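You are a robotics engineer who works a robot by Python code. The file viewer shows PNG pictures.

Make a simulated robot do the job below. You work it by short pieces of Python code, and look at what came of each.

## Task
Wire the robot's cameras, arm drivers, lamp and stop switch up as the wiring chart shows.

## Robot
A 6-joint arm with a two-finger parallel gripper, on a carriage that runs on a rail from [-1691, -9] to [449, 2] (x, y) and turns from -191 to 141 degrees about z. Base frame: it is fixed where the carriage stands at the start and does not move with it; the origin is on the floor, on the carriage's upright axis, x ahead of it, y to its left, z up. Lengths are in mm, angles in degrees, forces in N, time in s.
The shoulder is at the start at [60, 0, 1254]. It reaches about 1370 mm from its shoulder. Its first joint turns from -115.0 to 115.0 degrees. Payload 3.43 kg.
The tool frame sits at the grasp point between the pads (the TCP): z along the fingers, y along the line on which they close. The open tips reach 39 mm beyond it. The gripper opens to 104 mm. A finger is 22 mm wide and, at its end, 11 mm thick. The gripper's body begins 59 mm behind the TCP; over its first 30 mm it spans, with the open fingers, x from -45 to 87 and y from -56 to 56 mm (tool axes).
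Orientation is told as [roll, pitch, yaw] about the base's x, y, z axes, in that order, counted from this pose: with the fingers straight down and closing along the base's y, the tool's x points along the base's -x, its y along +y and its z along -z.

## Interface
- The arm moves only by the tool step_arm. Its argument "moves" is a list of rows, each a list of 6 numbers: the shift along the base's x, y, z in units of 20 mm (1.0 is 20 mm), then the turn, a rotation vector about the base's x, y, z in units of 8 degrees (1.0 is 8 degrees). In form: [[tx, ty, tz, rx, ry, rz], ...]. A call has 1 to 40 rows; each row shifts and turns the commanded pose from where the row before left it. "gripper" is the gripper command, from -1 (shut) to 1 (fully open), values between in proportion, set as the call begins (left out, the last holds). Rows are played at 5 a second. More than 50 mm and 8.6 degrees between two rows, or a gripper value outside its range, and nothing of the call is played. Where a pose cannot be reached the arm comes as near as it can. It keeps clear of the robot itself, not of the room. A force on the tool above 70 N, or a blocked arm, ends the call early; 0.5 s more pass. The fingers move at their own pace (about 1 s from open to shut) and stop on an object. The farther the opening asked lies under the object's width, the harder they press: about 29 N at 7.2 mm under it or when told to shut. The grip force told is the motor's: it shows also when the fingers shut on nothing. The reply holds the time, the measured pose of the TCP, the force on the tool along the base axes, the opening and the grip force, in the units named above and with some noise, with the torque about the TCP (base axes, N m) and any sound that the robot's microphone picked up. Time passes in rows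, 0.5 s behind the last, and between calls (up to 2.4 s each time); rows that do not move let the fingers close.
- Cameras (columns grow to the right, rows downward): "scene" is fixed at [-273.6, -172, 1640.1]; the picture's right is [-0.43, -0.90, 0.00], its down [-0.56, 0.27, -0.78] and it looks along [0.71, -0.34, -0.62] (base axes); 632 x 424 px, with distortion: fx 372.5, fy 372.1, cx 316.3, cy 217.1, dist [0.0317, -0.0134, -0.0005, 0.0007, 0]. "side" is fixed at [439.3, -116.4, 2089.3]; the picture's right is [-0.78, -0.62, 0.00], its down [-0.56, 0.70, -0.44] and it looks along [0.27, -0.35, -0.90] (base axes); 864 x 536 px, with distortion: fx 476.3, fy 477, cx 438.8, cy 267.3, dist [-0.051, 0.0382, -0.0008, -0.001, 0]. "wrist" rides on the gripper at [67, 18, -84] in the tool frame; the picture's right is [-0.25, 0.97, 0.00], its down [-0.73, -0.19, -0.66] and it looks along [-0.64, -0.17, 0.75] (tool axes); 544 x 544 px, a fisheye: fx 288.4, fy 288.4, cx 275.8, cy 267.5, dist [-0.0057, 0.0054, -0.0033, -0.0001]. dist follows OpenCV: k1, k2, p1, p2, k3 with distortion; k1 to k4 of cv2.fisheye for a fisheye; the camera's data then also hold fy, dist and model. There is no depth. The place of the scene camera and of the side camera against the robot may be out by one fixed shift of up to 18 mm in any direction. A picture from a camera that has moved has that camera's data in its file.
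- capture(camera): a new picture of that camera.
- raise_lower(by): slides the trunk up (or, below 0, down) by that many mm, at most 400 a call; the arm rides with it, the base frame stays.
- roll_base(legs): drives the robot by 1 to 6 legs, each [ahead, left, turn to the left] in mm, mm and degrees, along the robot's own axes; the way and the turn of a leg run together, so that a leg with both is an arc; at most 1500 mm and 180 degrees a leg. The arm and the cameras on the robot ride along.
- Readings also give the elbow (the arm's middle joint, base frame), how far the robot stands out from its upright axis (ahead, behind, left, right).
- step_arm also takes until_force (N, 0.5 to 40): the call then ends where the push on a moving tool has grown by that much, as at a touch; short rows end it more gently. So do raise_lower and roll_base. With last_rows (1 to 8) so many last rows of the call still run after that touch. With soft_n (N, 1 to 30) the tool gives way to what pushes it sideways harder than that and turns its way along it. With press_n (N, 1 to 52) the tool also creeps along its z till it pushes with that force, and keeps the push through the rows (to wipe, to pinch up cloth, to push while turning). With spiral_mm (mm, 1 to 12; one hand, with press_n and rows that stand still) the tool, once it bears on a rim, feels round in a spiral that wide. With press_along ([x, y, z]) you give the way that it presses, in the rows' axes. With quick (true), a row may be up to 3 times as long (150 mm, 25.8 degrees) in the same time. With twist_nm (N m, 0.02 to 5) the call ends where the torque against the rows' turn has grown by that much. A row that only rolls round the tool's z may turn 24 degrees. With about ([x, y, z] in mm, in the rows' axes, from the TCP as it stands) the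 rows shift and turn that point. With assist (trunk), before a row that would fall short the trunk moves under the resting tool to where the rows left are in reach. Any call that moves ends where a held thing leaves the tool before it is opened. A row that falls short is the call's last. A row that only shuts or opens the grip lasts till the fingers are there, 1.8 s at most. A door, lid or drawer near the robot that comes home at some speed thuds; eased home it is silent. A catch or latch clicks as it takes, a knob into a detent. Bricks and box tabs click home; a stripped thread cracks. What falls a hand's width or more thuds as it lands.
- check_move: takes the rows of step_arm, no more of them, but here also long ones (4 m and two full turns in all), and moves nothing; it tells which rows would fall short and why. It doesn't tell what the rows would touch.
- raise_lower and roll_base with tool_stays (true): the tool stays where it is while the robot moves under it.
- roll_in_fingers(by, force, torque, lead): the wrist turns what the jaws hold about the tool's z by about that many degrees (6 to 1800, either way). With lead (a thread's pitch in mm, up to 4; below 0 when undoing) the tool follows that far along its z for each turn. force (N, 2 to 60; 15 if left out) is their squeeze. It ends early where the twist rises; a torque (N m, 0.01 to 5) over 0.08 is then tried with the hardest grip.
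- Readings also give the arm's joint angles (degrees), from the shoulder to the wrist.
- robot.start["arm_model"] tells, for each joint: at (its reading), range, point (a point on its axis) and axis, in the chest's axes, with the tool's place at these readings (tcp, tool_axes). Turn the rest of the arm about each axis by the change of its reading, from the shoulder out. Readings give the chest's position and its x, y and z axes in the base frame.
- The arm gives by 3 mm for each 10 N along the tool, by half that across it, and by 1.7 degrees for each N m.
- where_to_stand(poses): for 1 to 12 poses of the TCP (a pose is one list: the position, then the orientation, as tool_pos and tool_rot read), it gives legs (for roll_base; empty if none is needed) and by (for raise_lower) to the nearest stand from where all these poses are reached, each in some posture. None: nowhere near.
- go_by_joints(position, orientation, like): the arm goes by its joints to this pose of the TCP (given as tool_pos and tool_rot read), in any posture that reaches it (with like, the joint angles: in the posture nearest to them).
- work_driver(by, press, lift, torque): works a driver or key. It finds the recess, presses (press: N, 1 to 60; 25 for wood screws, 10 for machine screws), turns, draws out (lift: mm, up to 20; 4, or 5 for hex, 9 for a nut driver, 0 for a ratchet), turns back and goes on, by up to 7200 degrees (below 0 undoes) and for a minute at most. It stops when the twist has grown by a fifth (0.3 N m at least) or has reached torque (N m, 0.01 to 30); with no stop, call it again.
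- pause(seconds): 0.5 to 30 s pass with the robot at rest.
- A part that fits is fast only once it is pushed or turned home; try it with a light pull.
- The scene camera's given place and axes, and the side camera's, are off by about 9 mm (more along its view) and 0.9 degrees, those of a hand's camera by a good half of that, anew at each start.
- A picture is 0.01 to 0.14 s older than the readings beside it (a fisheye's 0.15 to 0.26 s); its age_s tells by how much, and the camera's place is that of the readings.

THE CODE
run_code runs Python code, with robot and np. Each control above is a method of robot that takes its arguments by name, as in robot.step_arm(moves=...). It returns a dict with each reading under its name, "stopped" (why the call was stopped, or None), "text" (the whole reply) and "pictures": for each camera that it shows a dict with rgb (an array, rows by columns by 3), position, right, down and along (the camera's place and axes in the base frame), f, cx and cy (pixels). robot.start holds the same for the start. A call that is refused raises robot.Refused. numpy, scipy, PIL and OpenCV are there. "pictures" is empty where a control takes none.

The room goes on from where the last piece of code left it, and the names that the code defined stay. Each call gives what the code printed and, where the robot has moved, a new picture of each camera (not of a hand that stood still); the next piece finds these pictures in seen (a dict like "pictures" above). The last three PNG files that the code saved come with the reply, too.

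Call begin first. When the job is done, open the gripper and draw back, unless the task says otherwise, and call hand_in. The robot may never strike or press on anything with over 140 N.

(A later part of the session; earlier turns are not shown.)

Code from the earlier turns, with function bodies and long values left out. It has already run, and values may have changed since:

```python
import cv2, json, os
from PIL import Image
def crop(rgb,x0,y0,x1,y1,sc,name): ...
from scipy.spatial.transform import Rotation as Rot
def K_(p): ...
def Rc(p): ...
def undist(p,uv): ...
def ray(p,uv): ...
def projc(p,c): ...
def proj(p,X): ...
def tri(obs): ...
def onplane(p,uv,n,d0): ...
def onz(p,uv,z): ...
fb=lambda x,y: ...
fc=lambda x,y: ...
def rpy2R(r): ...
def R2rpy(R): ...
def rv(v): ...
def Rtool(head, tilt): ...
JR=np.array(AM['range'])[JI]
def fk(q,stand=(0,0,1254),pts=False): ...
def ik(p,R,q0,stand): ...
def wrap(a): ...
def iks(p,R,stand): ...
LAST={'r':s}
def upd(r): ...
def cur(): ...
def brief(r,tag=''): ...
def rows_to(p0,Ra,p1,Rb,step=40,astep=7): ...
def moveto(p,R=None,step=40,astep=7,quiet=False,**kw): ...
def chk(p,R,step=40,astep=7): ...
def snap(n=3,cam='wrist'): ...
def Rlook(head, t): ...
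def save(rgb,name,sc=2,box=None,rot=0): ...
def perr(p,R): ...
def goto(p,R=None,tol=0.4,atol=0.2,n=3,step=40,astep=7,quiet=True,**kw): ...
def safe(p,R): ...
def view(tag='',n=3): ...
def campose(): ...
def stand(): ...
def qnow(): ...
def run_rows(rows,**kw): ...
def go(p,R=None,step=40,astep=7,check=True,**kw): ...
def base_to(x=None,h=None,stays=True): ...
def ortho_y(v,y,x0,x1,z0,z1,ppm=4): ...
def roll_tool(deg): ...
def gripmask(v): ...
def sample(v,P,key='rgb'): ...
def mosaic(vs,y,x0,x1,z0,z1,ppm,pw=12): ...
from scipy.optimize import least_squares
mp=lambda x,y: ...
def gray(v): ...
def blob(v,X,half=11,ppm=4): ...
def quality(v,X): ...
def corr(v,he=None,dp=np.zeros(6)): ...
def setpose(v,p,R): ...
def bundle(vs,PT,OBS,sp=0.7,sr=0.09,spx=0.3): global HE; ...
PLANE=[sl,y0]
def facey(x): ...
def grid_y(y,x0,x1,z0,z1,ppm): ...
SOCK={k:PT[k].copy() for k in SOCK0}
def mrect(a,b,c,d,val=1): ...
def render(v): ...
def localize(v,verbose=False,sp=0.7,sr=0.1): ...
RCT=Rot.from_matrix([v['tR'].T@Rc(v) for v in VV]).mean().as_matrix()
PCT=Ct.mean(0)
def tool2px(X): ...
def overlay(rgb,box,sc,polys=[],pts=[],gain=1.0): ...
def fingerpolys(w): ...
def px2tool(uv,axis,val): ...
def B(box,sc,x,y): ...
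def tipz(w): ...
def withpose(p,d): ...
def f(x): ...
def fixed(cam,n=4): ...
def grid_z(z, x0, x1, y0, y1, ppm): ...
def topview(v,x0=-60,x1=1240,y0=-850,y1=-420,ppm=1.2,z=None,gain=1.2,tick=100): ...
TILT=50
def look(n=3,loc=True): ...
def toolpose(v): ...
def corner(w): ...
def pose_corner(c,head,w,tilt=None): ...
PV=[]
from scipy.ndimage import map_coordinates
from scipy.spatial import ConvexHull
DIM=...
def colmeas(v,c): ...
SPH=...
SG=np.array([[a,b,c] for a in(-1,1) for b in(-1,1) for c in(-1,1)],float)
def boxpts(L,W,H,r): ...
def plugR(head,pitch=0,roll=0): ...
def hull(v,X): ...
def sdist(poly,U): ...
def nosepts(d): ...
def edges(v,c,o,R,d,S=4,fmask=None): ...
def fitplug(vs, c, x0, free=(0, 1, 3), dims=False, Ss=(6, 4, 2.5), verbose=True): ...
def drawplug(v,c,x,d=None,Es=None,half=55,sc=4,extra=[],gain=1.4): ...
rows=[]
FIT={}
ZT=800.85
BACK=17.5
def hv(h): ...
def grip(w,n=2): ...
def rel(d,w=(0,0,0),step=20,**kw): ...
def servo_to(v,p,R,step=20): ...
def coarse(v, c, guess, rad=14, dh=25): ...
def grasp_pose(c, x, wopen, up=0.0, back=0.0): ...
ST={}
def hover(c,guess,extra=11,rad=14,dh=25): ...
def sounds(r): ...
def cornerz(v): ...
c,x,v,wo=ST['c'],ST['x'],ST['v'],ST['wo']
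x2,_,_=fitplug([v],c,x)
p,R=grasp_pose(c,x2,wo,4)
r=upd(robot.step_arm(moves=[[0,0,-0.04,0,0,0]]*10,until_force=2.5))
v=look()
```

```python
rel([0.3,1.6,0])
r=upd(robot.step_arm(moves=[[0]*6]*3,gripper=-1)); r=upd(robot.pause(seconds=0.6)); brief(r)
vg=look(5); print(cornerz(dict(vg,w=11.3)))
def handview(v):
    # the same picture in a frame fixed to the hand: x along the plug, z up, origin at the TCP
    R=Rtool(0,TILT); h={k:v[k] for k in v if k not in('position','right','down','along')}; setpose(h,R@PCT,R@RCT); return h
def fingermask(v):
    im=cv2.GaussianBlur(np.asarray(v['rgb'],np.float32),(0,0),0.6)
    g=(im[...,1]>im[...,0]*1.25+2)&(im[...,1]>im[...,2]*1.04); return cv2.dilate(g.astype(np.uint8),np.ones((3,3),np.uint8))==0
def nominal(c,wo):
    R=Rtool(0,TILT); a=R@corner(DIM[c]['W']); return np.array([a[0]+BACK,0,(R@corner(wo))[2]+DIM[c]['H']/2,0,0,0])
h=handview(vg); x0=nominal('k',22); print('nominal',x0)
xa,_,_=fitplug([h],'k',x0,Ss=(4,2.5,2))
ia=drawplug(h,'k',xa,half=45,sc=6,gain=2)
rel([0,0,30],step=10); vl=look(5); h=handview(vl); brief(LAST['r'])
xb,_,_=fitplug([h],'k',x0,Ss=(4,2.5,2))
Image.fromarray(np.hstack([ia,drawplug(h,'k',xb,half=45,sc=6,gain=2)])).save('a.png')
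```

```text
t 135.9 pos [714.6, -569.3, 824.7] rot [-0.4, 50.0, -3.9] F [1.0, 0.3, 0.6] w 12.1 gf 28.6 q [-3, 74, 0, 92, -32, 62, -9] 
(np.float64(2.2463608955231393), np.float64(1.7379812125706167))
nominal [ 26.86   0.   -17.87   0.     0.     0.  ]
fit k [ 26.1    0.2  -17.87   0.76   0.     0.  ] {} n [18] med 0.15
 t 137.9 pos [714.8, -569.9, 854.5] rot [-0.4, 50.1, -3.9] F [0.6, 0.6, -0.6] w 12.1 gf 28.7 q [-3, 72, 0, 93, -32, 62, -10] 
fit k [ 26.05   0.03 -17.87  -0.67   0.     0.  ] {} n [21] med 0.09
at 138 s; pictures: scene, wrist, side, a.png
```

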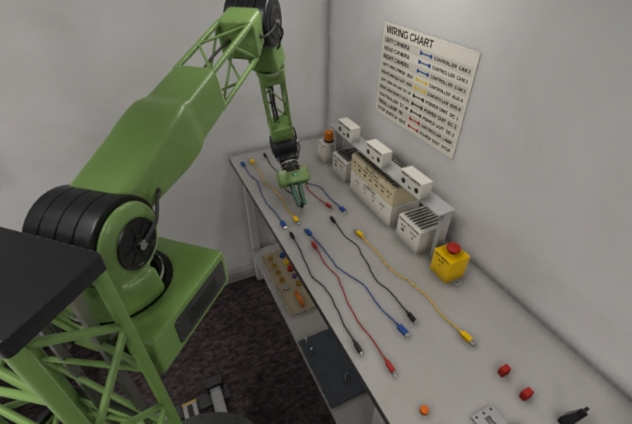

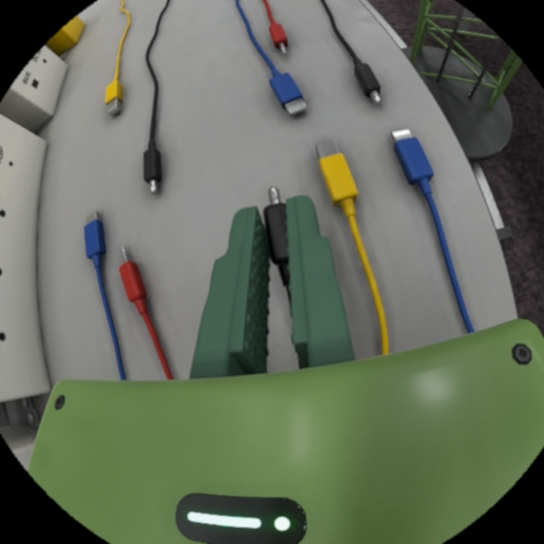

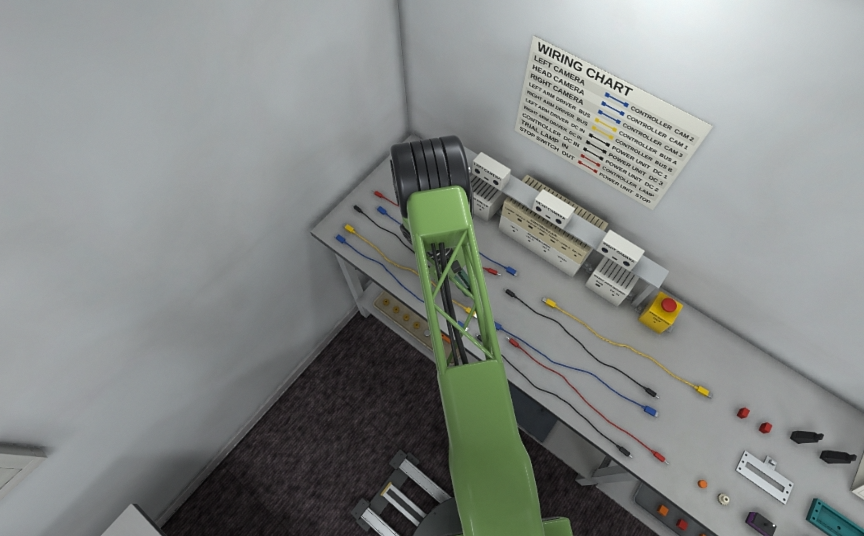

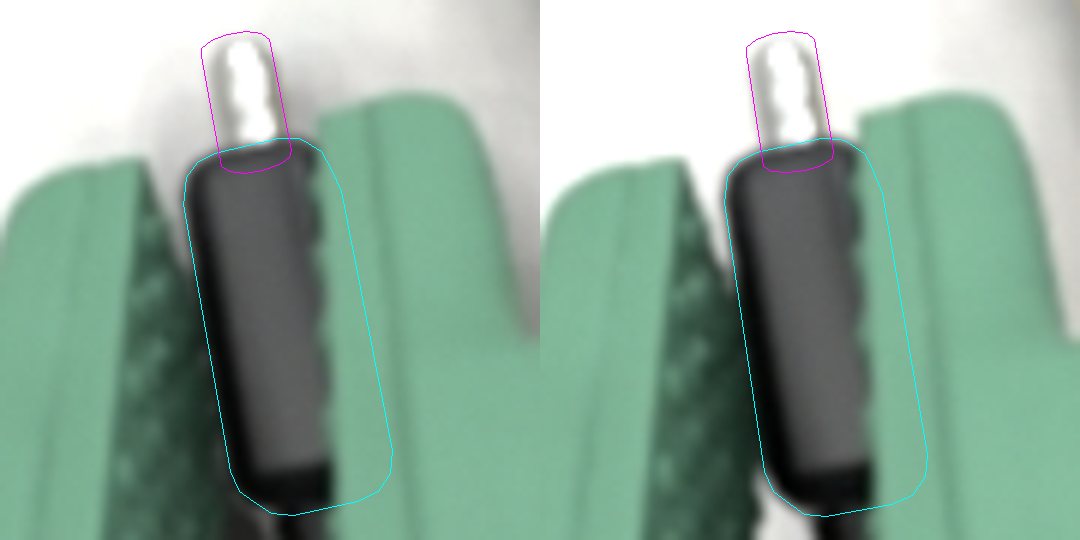

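```python
HIN=-90+np.degrees(PLANE[0]); FIN=hv(HIN); LIN=hv(HIN+90); UP=np.array([0,0,1.])
RH=Rtool(0,TILT)
ST['xh']=np.array([26.05,0.1,-17.9,0,0,0])
def plug_pose(front,head,xh=None):
    xh=ST['xh'] if xh is None else xh
    Rh=rv([0,0,head])@plugR(*xh[3:]).T; return np.array(front,float)-Rh@xh[:3],Rh@RH
def plug_now(v=None):
    p,R=cur() if v is None else toolpose(v); Rh=R@RH.T; return p+Rh@ST['xh'][:3],Rh@plugR(*ST['xh'][3:])
def nose_err(v,sk):
    o,R=plug_now(v); n=o+R[:,0]*DIM[ST['c']]['NL']; d=n-SOCK[sk]
    return np.array([d@FIN,d@LIN,d[2]]),np.degrees(Rot.from_matrix(rv([0,0,HIN]).T@R).as_rotvec())
def sockpoly(v,sk):
    d=DIM[ST['c']]; 
    if d['NW']==d['NH']: a=np.linspace(0,2*np.pi,17); q=np.c_[np.cos(a),np.sin(a)]*(d['NW']/2+.5)
    else: q=np.array([[-1,-1],[1,-1],[1,1],[-1,1],[-1,-1]])*[d['NW']/2+.5,d['NH']/2+.5]
    return (proj(v,SOCK[sk]+q[:,:1]*LIN+q[:,1:]*UP),(255,255,0))
def showins(v,sk,half=60,sc=4,gain=1.6):
    o,R=plug_now(v); e=Rot.from_matrix(R).as_euler('ZYX',degrees=True)
    return drawplug(v,ST['c'],np.r_[o,e[0],-e[1],e[2]],half=half,sc=sc,extra=[sockpoly(v,sk)],gain=gain)
p,R=plug_pose(SOCK['DC1']-FIN*70+[0,0,10],HIN); r=go(p,R,step=25,astep=5); brief(r)
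v=look(); print(v['nloc'],nose_err(v,'DC1'))
for gap in (15,8,5,3):
    p,R=plug_pose(SOCK['DC1']-FIN*(9.5+gap),HIN); servo_to(v,p,R,10); v=look(); print(gap,v['nloc'],v['sd'],nose_err(v,'DC1'),LAST['r']['ft_force'])
Image.fromarray(showins(v,'DC1',sc=6)).save('a.png')
```

```text
t 142.2 pos [715.0, -710.0, 873.9] rot [0.2, 50.0, 90.6] F [-1.2, 0.3, -0.1] w 12.1 gf 29.2 q [3, 68, 0, 114, -138, 51, 1] 
66 (array([-61.11,  -0.57,  10.22]), array([-0.12, -0.02,  0.03]))
15 73 [0.06 0.07 0.06] (array([-15.51,   1.56,   1.08]), array([-0.13, -0.03, -0.  ])) [1.5, 0.4, 0.3]
8 76 [0.04 0.06 0.04] (array([-7.03, -0.38,  0.26]), array([-0.13, -0.04, -0.01])) [0.4, -0.5, -0.6]
5 76 [0.05 0.06 0.04] (array([-5.12,  0.01, -1.07]), array([ 0.55,  0.2 , -0.02])) [1.6, 0.5, -0.4]
3 74 [0.04 0.06 0.04] (array([-2.96,  0.13, -1.05]), array([-0.12, -0.05, -0.02])) [0.1, 0.8, 0.3]
at 148 s; pictures: scene, wrist, side, a.png
```

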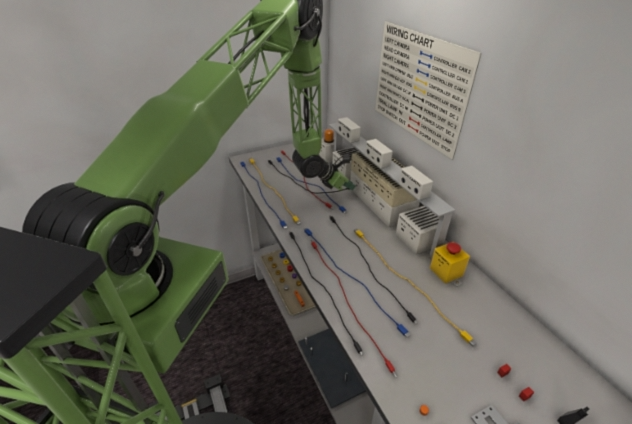

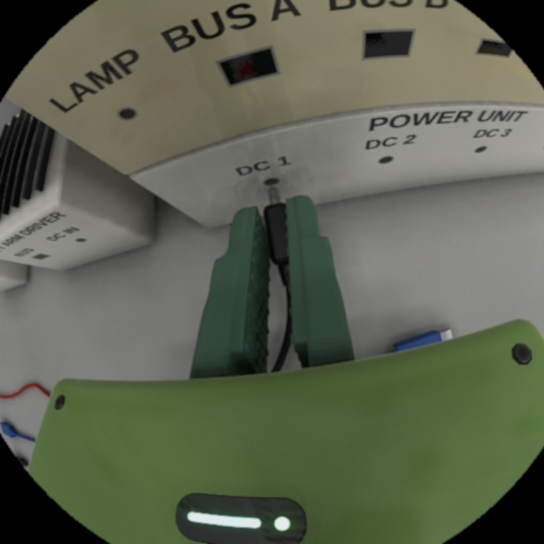

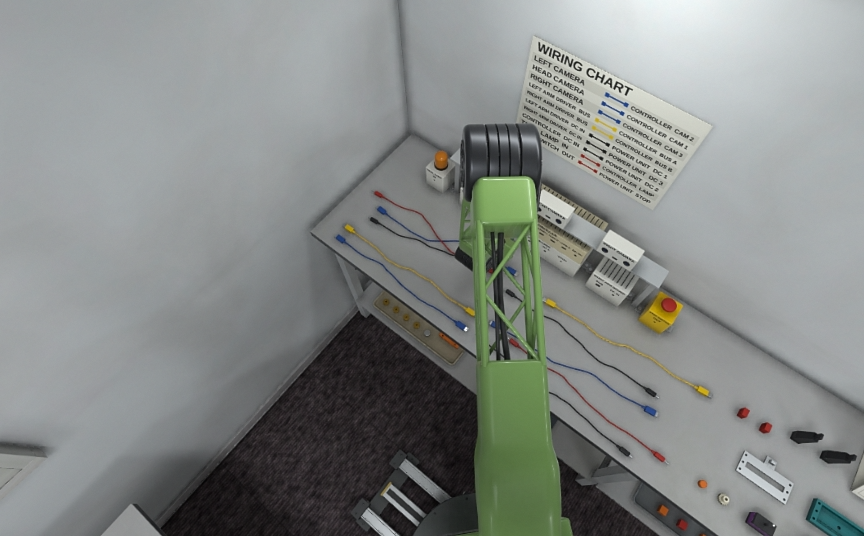

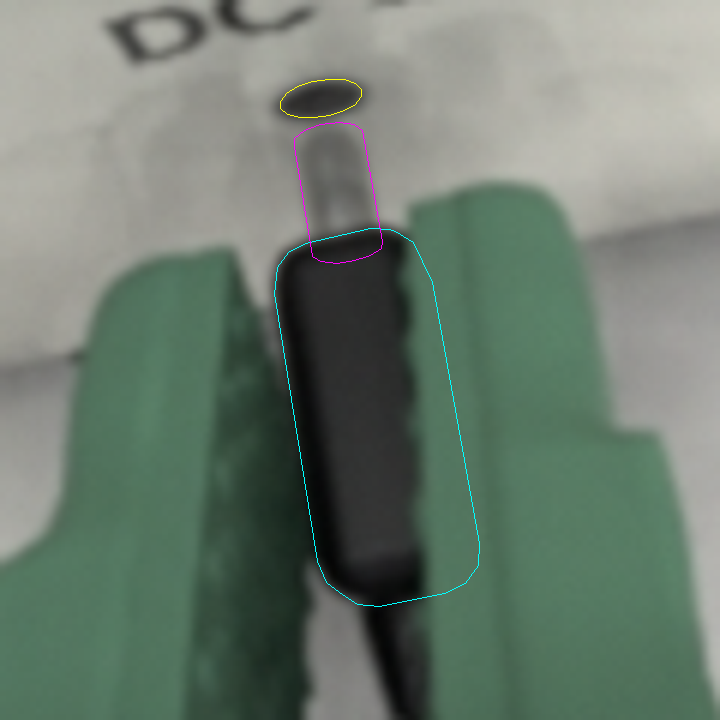

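```python
def fvec(r): 
    f=np.array(r['ft_force']); return np.array([f@FIN,f@LIN,f[2]])
def push(d,lat=0,up=0,uf=6,step=0.8):
    D=FIN*d+LIN*lat+UP*up; n=int(max(1,np.ceil(np.linalg.norm(D)/step)))
    r=upd(robot.step_arm(moves=[[float(a) for a in D/n/20]+[0,0,0]]*n+[[0]*6],until_force=uf)); return r
def rep(sk,tag=''):
    r0=LAST['r']; v=look(); e,w=nose_err(v,sk); print(tag,'e',e,'ang',w,'F0',fvec(r0),'F',fvec(LAST['r']),'n',v['nloc'],'stop' if r0['stopped'] else '',sounds(r0),sounds(LAST['r'])); ST['v']=v; return e
push(1.2,0,0.8); e=rep('DC1')
push(1.0,-0.7*e[1],-0.7*e[2]); e=rep('DC1')
r=push(4); print(r['text']); e=rep('DC1')
Image.fromarray(showins(ST['v'],'DC1',sc=6)).save('a.png')
```

```text
e [-2.08 -0.29 -0.05] ang [-0.1  -0.03  0.  ] F0 [0.3 0.6 0.5] F [ 0.2  0.2 -0.4] n 70  [] []
 e [-1.17 -0.72  0.91] ang [-0.12  0.   -0.01] F0 [ 0.4  0.8 -1. ] F [-0.  -0.1 -0.5] n 69  [] []
time: 152.4
tool_pos: [716.1, -772.1, 862.7]
tool_rot: [0.3, 49.8, 90.5]
ft_force: [2.1, 2.2, -0.6]
torque: [0.06, -0.02, 0.02]
grip_width: 12.1
grasp_force: 28.9
joint angles: [6.6, 69.0, 0.0, 107.1, -138.5, 46.9, -3.5]
elbow: [665.3, -548.3, 1458.1]
joints allow a turn about the tool's z of: [170.0, -170.0]
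trunk travel left (down, up): [-869.0, 121.0]
robot x, y, heading: [201.9, 0.5, -43.9]
stands out: [935.0, 1618.0, 429.0, 1573.0]
chest position: [202.1, 0.4, 1255.0]
chest axes: [[0.722, -0.6919, 0.0], [0.6919, 0.722, -0.0001], [0.0001, 0.0, 1.0]]
 e [ 2.12 -0.01  0.28] ang [-0.1   0.16  0.08] F0 [-2.19  2.11 -0.6 ] F [-2.69  0.92 -0.8 ] n 63  [] []
at 153 s; pictures: scene, wrist, side, a.png
```

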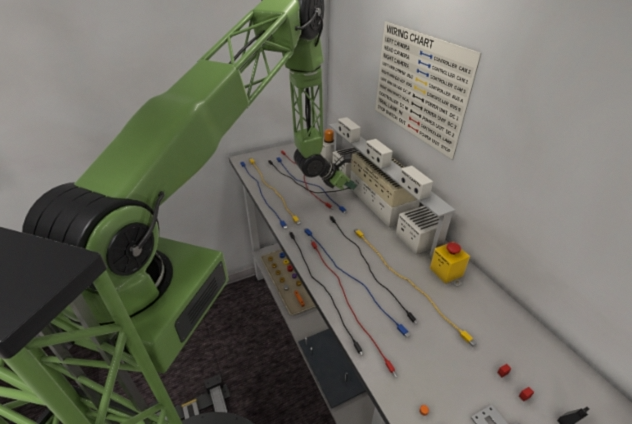

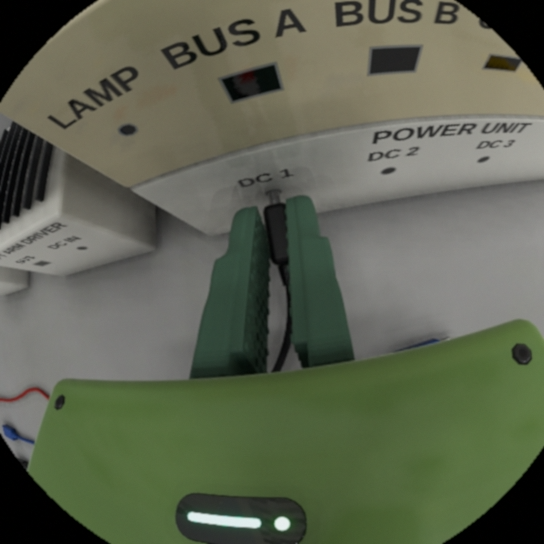

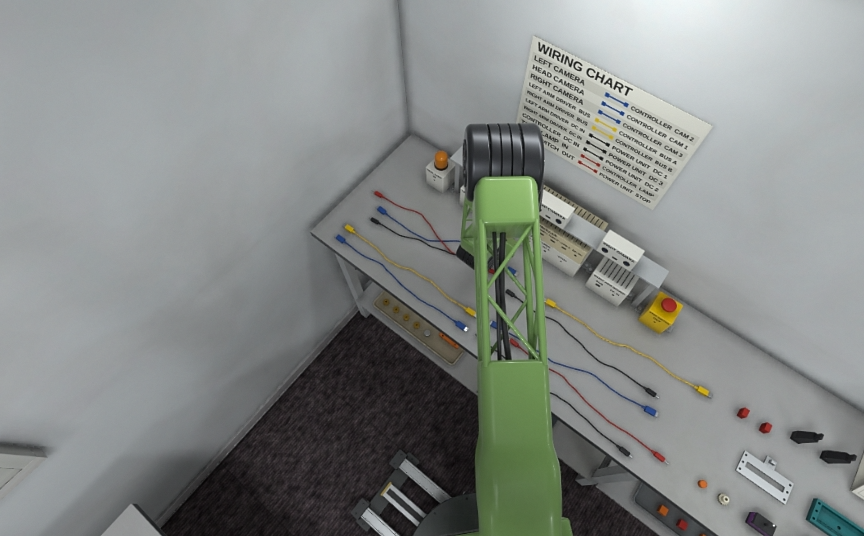

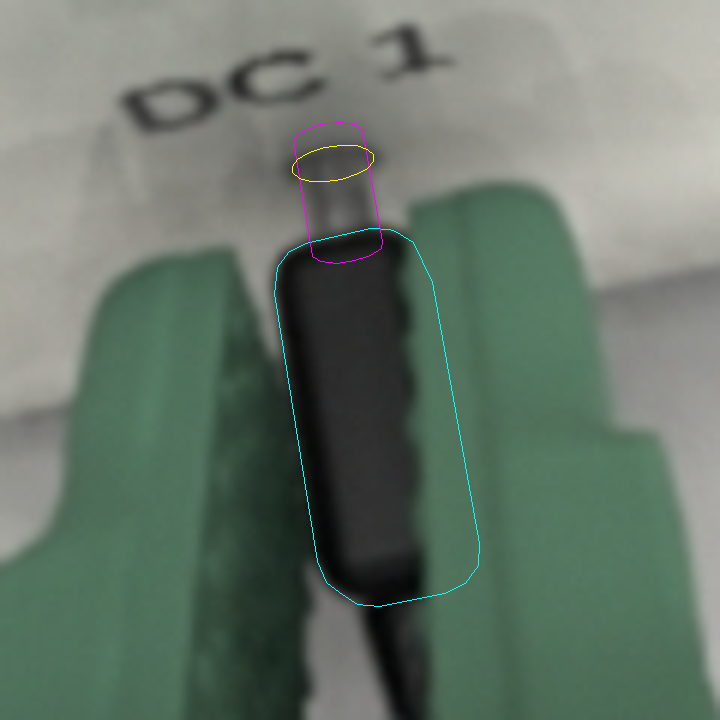

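```python
for i in range(6):
    r=push(2,uf=10); e=rep('DC1')
    if e[0]>9.2 or fvec(LAST['r'])[0]<-16: break
print(r['text'])
Image.fromarray(showins(ST['v'],'DC1',sc=6)).save('a.png')
```

```text
e [2.93 0.01 0.27] ang [-0.17  0.27 -0.01] F0 [-5.4  -0.07  0.1 ] F [-5.5   0.13 -0.7 ] n 65  [] []
 e [ 4.05 -0.02  0.25] ang [-0.17  0.42  0.09] F0 [-7.2   0.34 -0.4 ] F [-8.89  1.05 -0.4 ] n 57  [] []
 e [ 4.96 -0.03  0.25] ang [-0.2   0.51  0.05] F0 [-11.3    0.67  -0.7 ] F [-11.6   -0.03   1.  ] n 59  [] []
 e [ 8.88 -0.04  0.28] ang [-0.16  0.4   0.07] F0 [-7.19  1.54  0.  ] F [-7.99  1.95 -0.9 ] n 57  ['heard: snap'] []
 e [ 8.93 -0.06  0.24] ang [-0.22  0.62  0.03] F0 [-12.99   0.98  -1.  ] F [-13.89   1.18  -0.7 ] n 55  [] []
 e [ 8.95 -0.07  0.23] ang [-0.26  0.63 -0.06] F0 [-15.81  -1.11   1.3 ] F [-15.8   -0.61   1.7 ] n 59  [] []
time: 161.7
tool_pos: [716.3, -779.8, 865.0]
tool_rot: [0.4, 49.4, 90.5]
ft_force: [-1.2, 15.8, 1.3]
torque: [0.27, 0.04, -0.04]
grip_width: 12.1
grasp_force: 28.9
joint angles: [7.0, 69.0, 0.0, 106.2, -138.1, 45.7, -4.5]
elbow: [661.9, -551.7, 1458.3]
joints allow a turn about the tool's z of: [170.0, -160.0]
trunk travel left (down, up): [-869.0, 121.0]
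robot x, y, heading: [201.9, 0.5, -43.9]
stands out: [940.0, 1618.0, 429.0, 1573.0]
chest position: [201.9, 1.4, 1254.5]
chest axes: [[0.722, -0.6919, 0.0005], [0.6919, 0.722, -0.0004], [-0.0001, 0.0006, 1.0]]
at 162 s; pictures: scene, wrist, side, a.png
```

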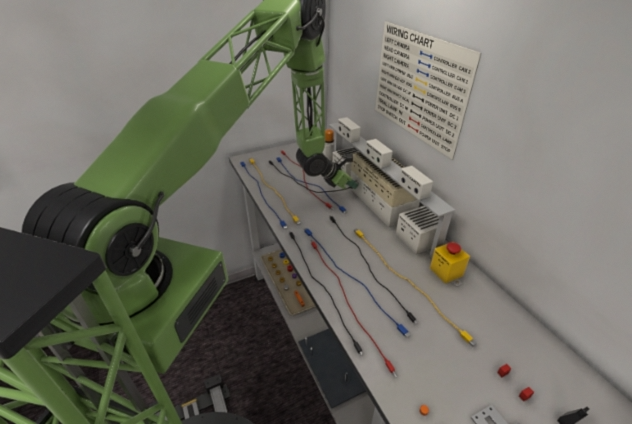

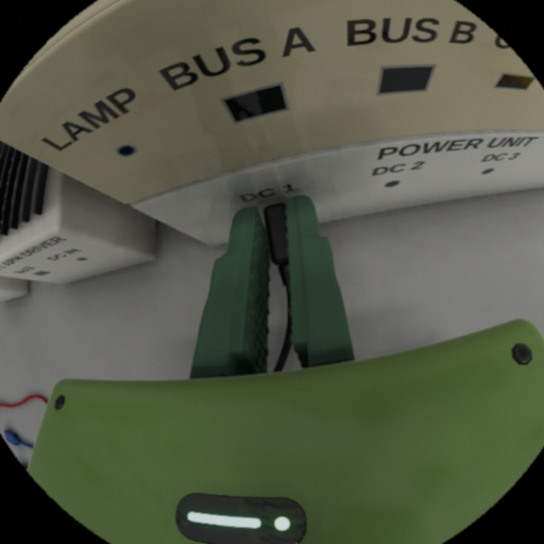

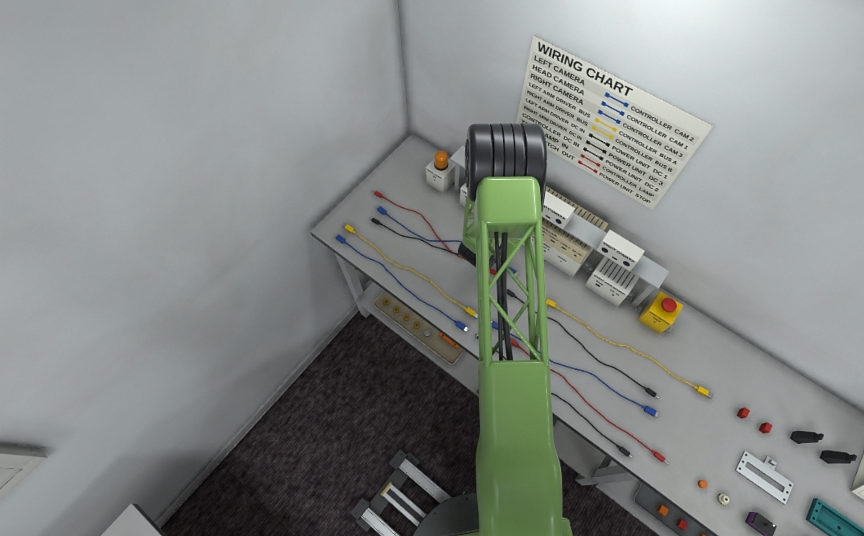

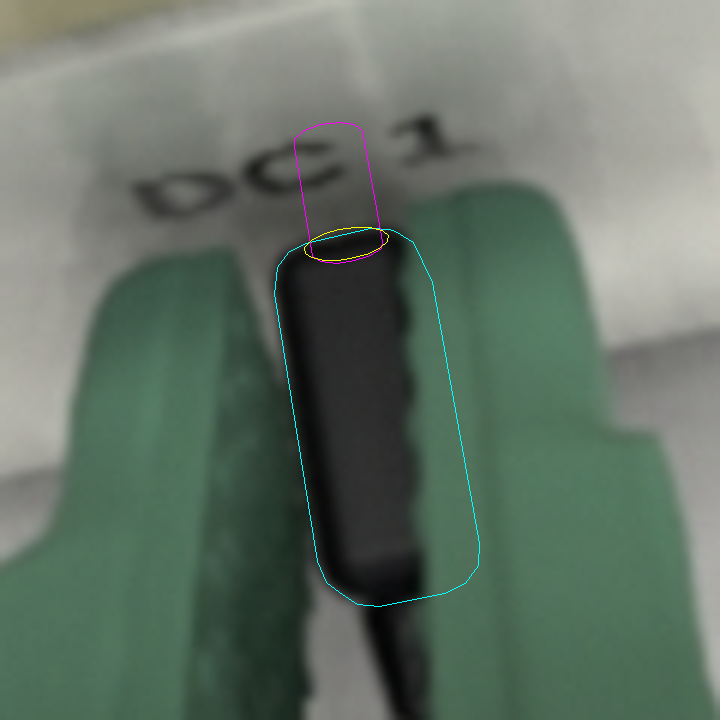

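```python
def fmean():
    r=upd(robot.pause(seconds=0.6)); return fvec(r)
def plain(d,lat=0,up=0):
    D=FIN*d+LIN*lat+UP*up; n=int(max(1,np.ceil(np.linalg.norm(D)/2)))
    return upd(robot.step_arm(moves=[[float(a) for a in D/n/20]+[0,0,0]]*n+[[0]*6]))
def setforce(target,tol=1.0,k=3.0):
    for i in range(5):
        f=fmean(); d=(f[0]-target)/k
        if abs(f[0]-target)<tol: break
        plain(float(np.clip(d,-5,2)))
    return f
print(setforce(0)); rep('DC1','unloaded')
print(setforce(2.5,0.8)); rep('DC1','pull')
print(setforce(-1.5)); rep('DC1','rest')
def release(extra=8,up=45,back=25):
    w=LAST['r']['grip_width']; r=grip(w+extra,3); r=upd(robot.pause(seconds=0.5)); print('open',r['grip_width'],fvec(r),sounds(r))
    r=rel(-FIN*6+UP*16,step=6); r=rel(-FIN*(back-6)+UP*(up-16),step=12); print(fvec(r),sounds(r))
release(); v=look()
x,_,_=fitplug([v],'k',np.r_[SOCK['DC1'],HIN,0,0],free=(0,1,3)); print((x[:3]-SOCK['DC1'])@FIN)
Image.fromarray(drawplug(v,'k',x,sc=6,half=50)).save('a.png')
```

```text
[-0.5  0.3 -0.6]
unloaded e [ 8.87 -0.05  0.34] ang [-0.14  0.11 -0.03] F0 [-0.5  0.3 -0.6] F [-0.3  0.   0.1] n 63  [] []
[ 2.99 -2.02  0.  ]
pull e [ 8.84 -0.05  0.36] ang [-0.17 -0.03 -0.1 ] F0 [ 2.99 -2.02  0.  ] F [ 2.39 -1.41  1.1 ] n 63  [] []
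[-1.79  1.11  2.9 ]
rest e [ 8.85 -0.05  0.34] ang [-0.12 -0.04  0.01] F0 [-1.79  1.11  2.9 ] F [-2.3   0.31  2.7 ] n 60  [] []
open 19.4 [-0.3  0.  -0.2] []
[-0.6  0.1  0.2] []
fit k [ 716.63 -806.12  845.87  -89.69    0.      0.  ] {} n [66] med 0.27
-0.35770109607415035
at 174 s; pictures: scene, wrist, side, a.png
```

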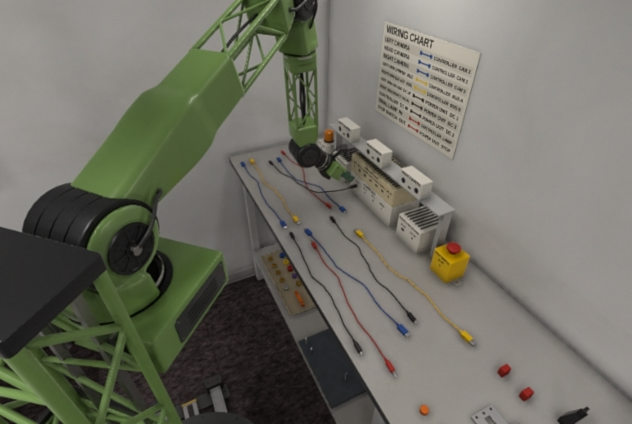

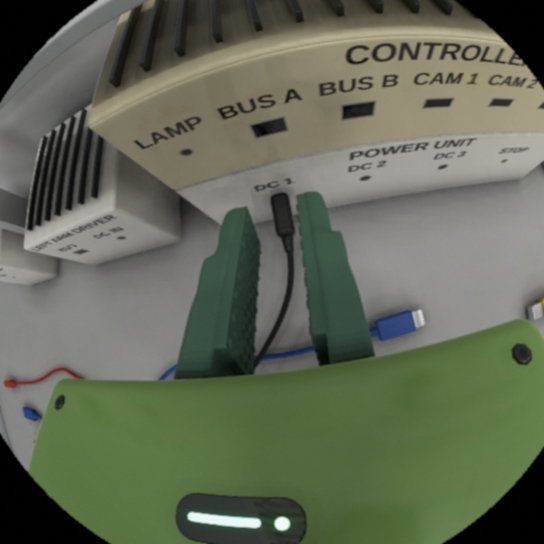

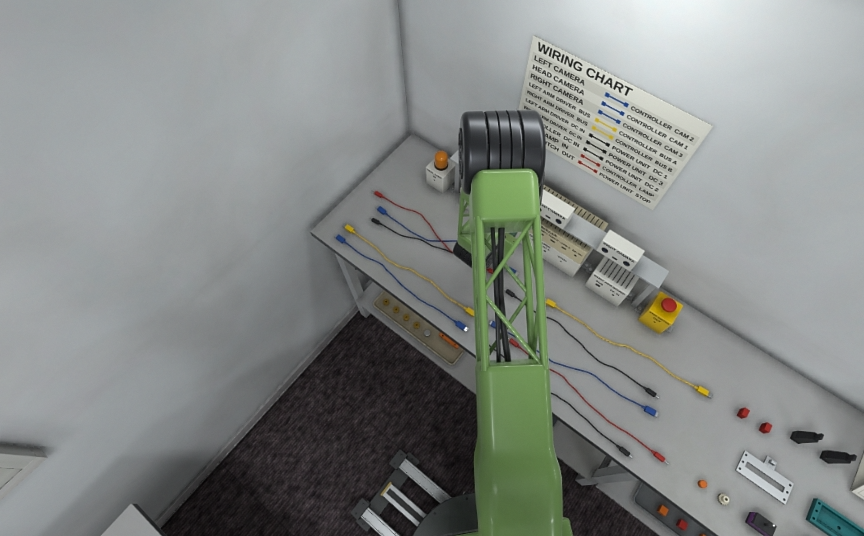

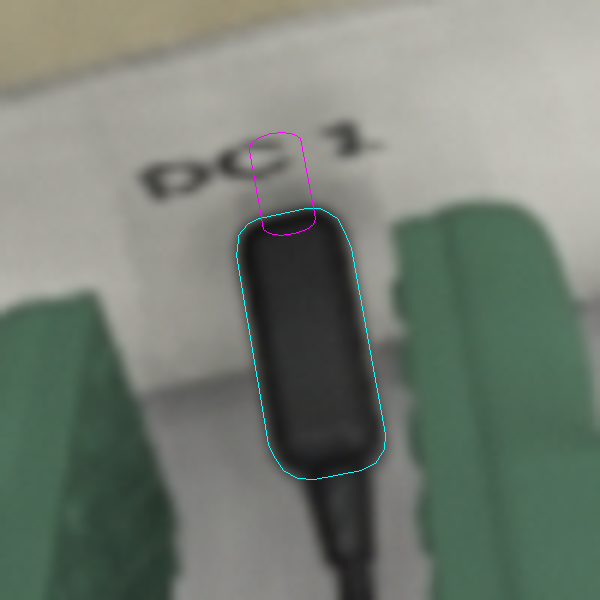

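```python
TP=np.array([[11,15,24],[11,-15,24],[-11,15,24],[-11,-15,24],[87,40,-75],[87,-10,-75],[87,40,-110],[-45,56,-59],[-45,-56,-59],[25,56,-59],[25,-56,-59],[-60,0,-110],[35,0,45],[0,0,-215]],float)
def margin(q): return min(np.minimum(q-JR[:,0],JR[:,1]-q)[3:].min(),(21-abs(q[0]))*4)
def sols(p,R,st=None): return sorted(iks(np.array(p,float),R,stand() if st is None else st),key=lambda q:-margin(q))
def jpath(q0,q1):
    st=stand(); X=[]
    for t in np.linspace(0,1,25):
        p,R=fk(q0+(q1-q0)*t,st); X.append(TP@R.T+p)
    return np.array(X)
def goj(p,R,which=None,dry=False,zmin=ZT+45,ymin=-760):
    q0=qnow(); ss=sols(p,R)
    if not ss: raise RuntimeError('no ik')
    q=min(ss,key=lambda q:np.abs(q-q0)[3:].max()+(300 if margin(q)<6 else 0)) if which is None else which(ss)
    X=jpath(q0,q); print('goj',np.round(q0),'->',np.round(q),'min z',X[...,2].min().round(),'min y',X[...,1].min().round(),'max x',X[...,0].max().round())
    if dry: return
    if X[...,2].min()<zmin or X[...,1].min()<ymin or X[...,0].max()>1195: raise RuntimeError('path unsafe')
    like=[float(a) for a in np.insert(q,2,0)]
    r=upd(robot.go_by_joints(position=[float(a) for a in p],orientation=[float(a) for a in R2rpy(R)],like=like)); brief(r); print(sounds(r))
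    if r['stopped']: raise RuntimeError(r['text'])
    return r
def simline(p,R,q0=None,st=None,p0=None,Ra=None):
    st=stand() if st is None else st; q=qnow() if q0 is None else np.array(q0,float)
    if p0 is None: p0,Ra=fk(q,st)
    w=Rot.from_matrix(R@Ra.T).as_rotvec(); Q=[]
    for t in np.linspace(0,1,21):
        q=ik(p0+(np.array(p)-p0)*t,Rot.from_rotvec(w*t).as_matrix()@Ra,q,st)
        if q is None: return None
        Q.append(q)
    return np.array(Q)
go([800,-640,1000],Rtool(-90,TILT)); brief(LAST['r'])
sv=fixed('side'); Image.fromarray(topview(sv,600,1240,-850,-420,2,tick=50)).save('a.png')
p,R=pose_corner((1060,-620,930),8,22); print(sols(p,R)); goj(p,R,dry=True)
p,R=pose_corner((1110,-612,802),8,22); print(sols(p,R))
p,R=plug_pose(SOCK['LD_DC'],HIN); print(sols(p,R))
```

```text
t 176.1 pos [801.5, -639.6, 999.7] rot [0.2, 50.0, 90.5] F [-0.5, -0.1, 0.1] w 19.4 gf 0.1 q [-6, 57, 0, 116, -123, 46, -8] 
[array([ -0.6 ,  66.18,  89.57, 106.25,  38.43,  30.96]), array([  -0.6 ,   66.18,   89.57,  -73.75,  -38.43, -149.04])]
goj [  -6.   57.  116. -123.   46.   -8.] -> [  -1.   66.   90.  -74.  -38. -149.] min z 869.0 min y -697.0 max x 1106.0
[array([ -3.11,  77.1 ,  78.81, 109.13,  37.5 ,  30.21]), array([  -3.11,   77.1 ,   78.81,  -70.87,  -37.5 , -149.79])]
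[array([   0.23,   71.05,   94.68, -123.36,   40.98,  -15.59]), array([  0.23,  71.05,  94.68,  56.64, -40.98, 164.41])]
at 176 s; pictures: scene, wrist, side, a.png
```

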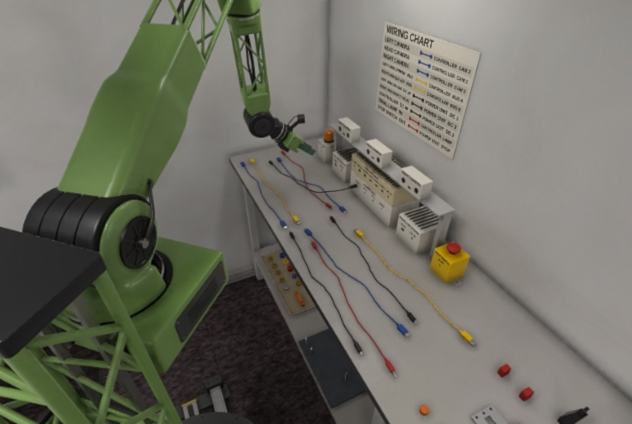

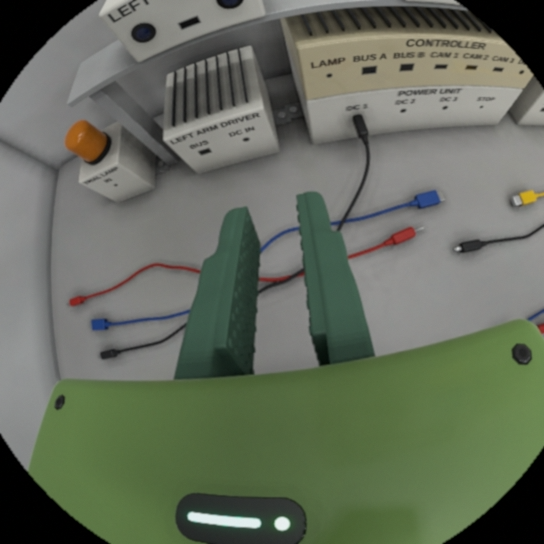

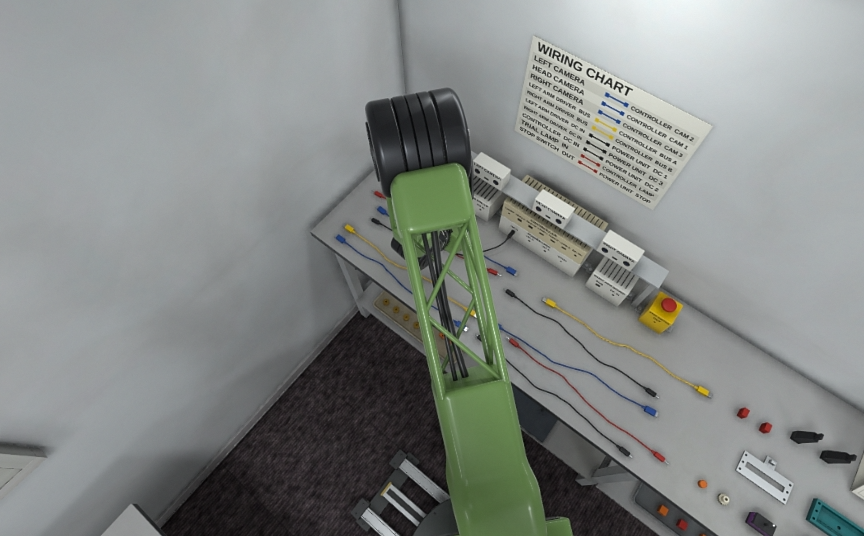

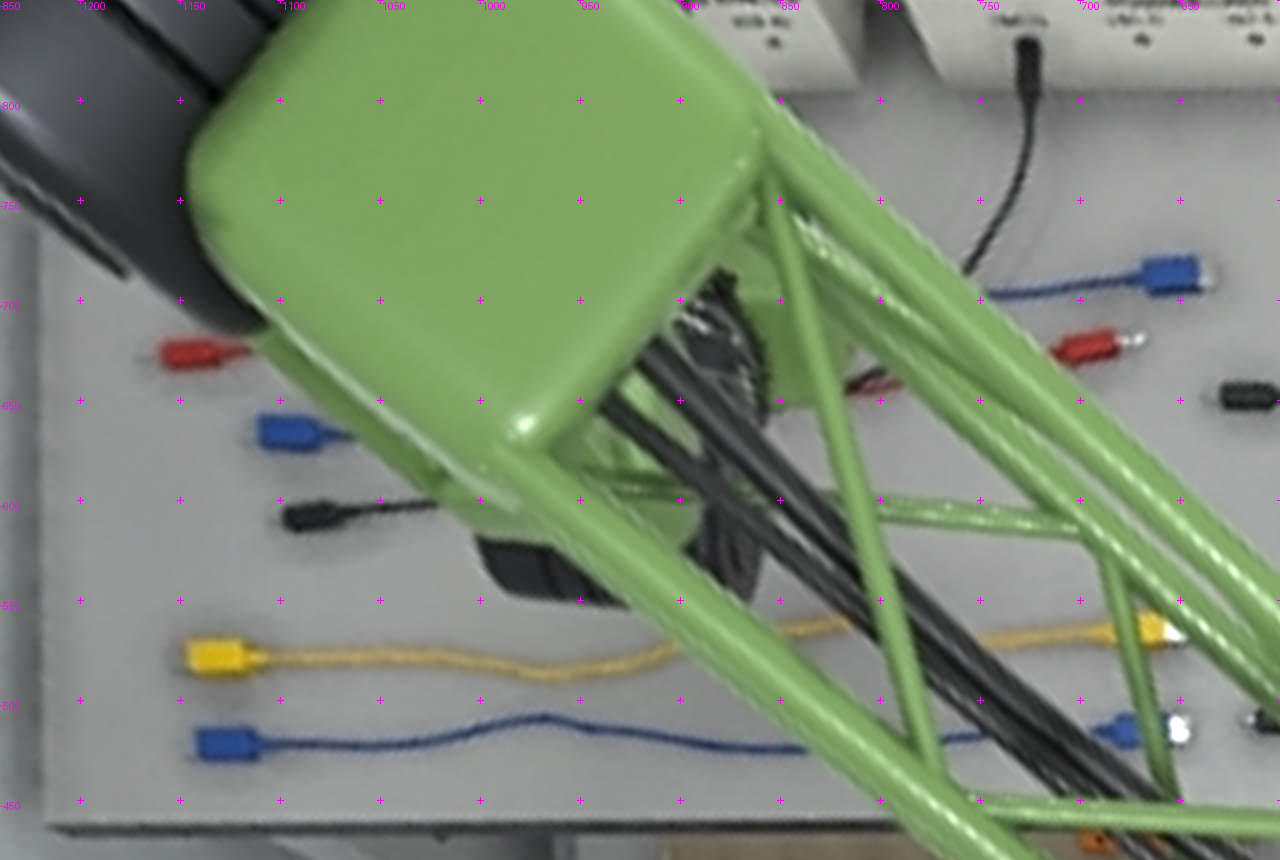

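```python
p,R=pose_corner((1030,-597,940),6,22); goj(p,R)
x=hover('k',(1098,-591,6))
```

```text
goj [  -6.   57.  116. -123.   46.   -8.] -> [  -1.   64.   96.  -66.  -39. -156.] min z 873.0 min y -697.0 max x 1076.0
 t 181.2 pos [1018.2, -597.5, 963.1] rot [0.0, 49.6, -174.3] F [-0.3, -0.8, 0.4] w 19.4 gf 0.1 q [-1, 64, 0, 96, -66, -39, -156] 
[]
fit k [1096.77 -589.25  806.5     7.64    0.      0.  ] {} n [71] med 0.3
fit k [1095.37 -589.    806.5     7.76    0.      0.  ] {} n [81] med 0.39
 t 184.4 pos [1061.9, -594.8, 844.2] rot [-0.2, 50.1, -172.3] F [-0.2, 0.5, 0.7] w 22.2 gf 0.1 q [-2, 74, 0, 87, -66, -40, -157]
at 184 s; pictures: scene, wrist, side, a.png
```

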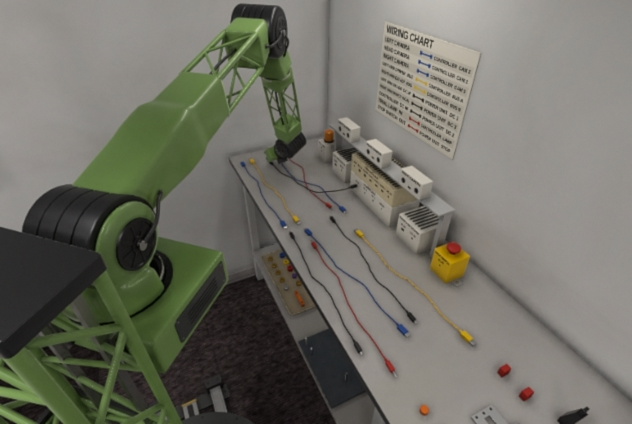

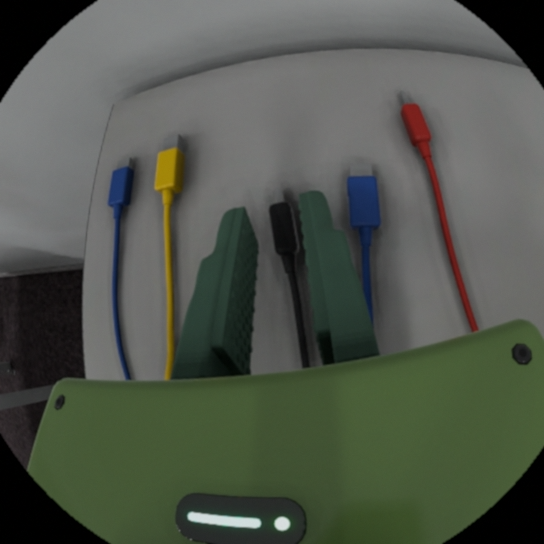

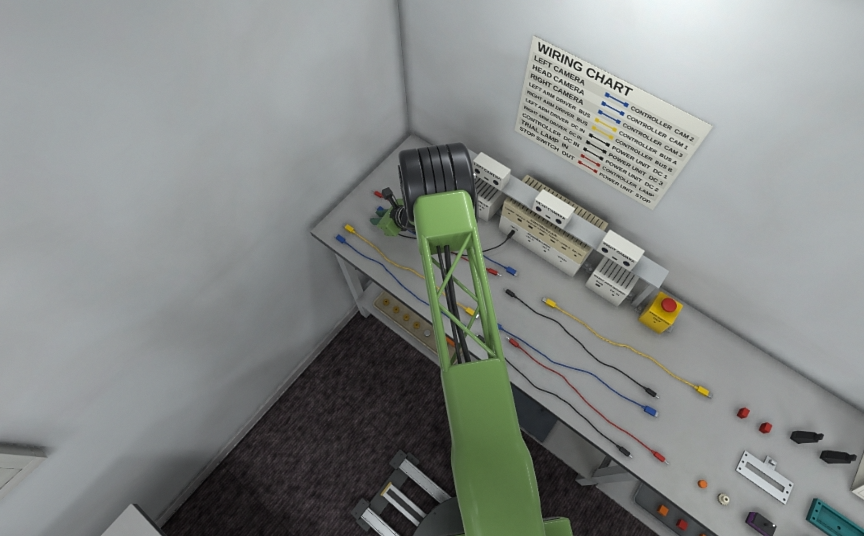

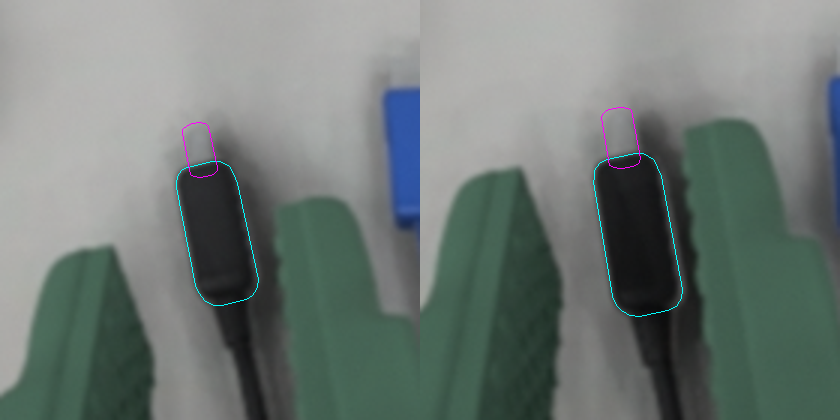

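```python
def grasp(lift=30):
    c,x,v,wo=ST['c'],ST['x'],ST['v'],ST['wo']
    p,R=grasp_pose(c,x,wo,5); servo_to(v,p,R,8); v=look(2,False); x,_,_=fitplug([v],c,x,verbose=False)
    p,R=grasp_pose(c,x,wo,3); d=p-toolpose(v)[0]; d[2]=0; print('err',d,'cz',np.round(cornerz(v),1))
    if np.linalg.norm(d)>0.6: rel(d*0.9)
    r=upd(robot.step_arm(moves=[[0,0,-0.04,0,0,0]]*13,until_force=2.5))
    v=look(2,False); cz=cornerz(v); x,_,_=fitplug([v],c,x,verbose=False); p,R=grasp_pose(c,x,wo,0); d=p-toolpose(v)[0]; d[2]=0
    f=hv(x[3]); print('touch',bool(r['stopped']),'cz',np.round(cz,2),'err fwd/lat',(d@f).round(2),(d@hv(x[3]+90)).round(2),LAST['r']['ft_force'])
    if abs(np.mean(cz))>1.8: ST['v']=v; raise RuntimeError('touch at odd height')
    if np.linalg.norm(d)>1.5: rel(d*0.8)
    r=upd(robot.step_arm(moves=[[0]*6]*3,gripper=-1)); vg=look(4,False); czg=cornerz(dict(vg,w=wo))
    x0=nominal(c,wo); x0[2]-=0.15+0.3*np.mean(czg)+0.1*np.mean(cz)
    xa,_,_=fitplug([handview(vg)],c,x0,free=(0,1),Ss=(4,2.5,2),verbose=False)
    print('shut w',vg['w'],'gf',LAST['r']['grasp_force'],'cz',np.round(czg,2),'xh',xa)
    rel([0,0,lift],step=10); vl=look(4,False); xb,_,_=fitplug([handview(vl)],c,xa,free=(0,1),Ss=(3,2),verbose=False); print('lifted',xb,vl['w'],LAST['r']['ft_force'],sounds(LAST['r']))
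    ST['xh']=xb; ST['vl']=vl; ST['xh0']=xb.copy()
    Image.fromarray(np.hstack([drawplug(handview(vg),c,xa,half=45,sc=4,gain=1.8),drawplug(handview(vl),c,xb,half=45,sc=4,gain=1.8)])).save('a.png')
grasp()
```

```text
err [ 1.24 -1.06  0.  ] cz [5.9 3.9]
touch True cz [-0.04  0.81] err fwd/lat -0.34 1.33 [0.3, -0.3, -0.3]
shut w 11.9 gf 28.7 cz [0.96 0.69] xh [ 26.41   0.19 -18.34   0.     0.     0.  ]
lifted [ 26.41   0.22 -18.34   0.     0.     0.  ] 11.9 [-0.3, 0.4, -0.9] []
at 192 s; pictures: scene, wrist, side, a.png
```

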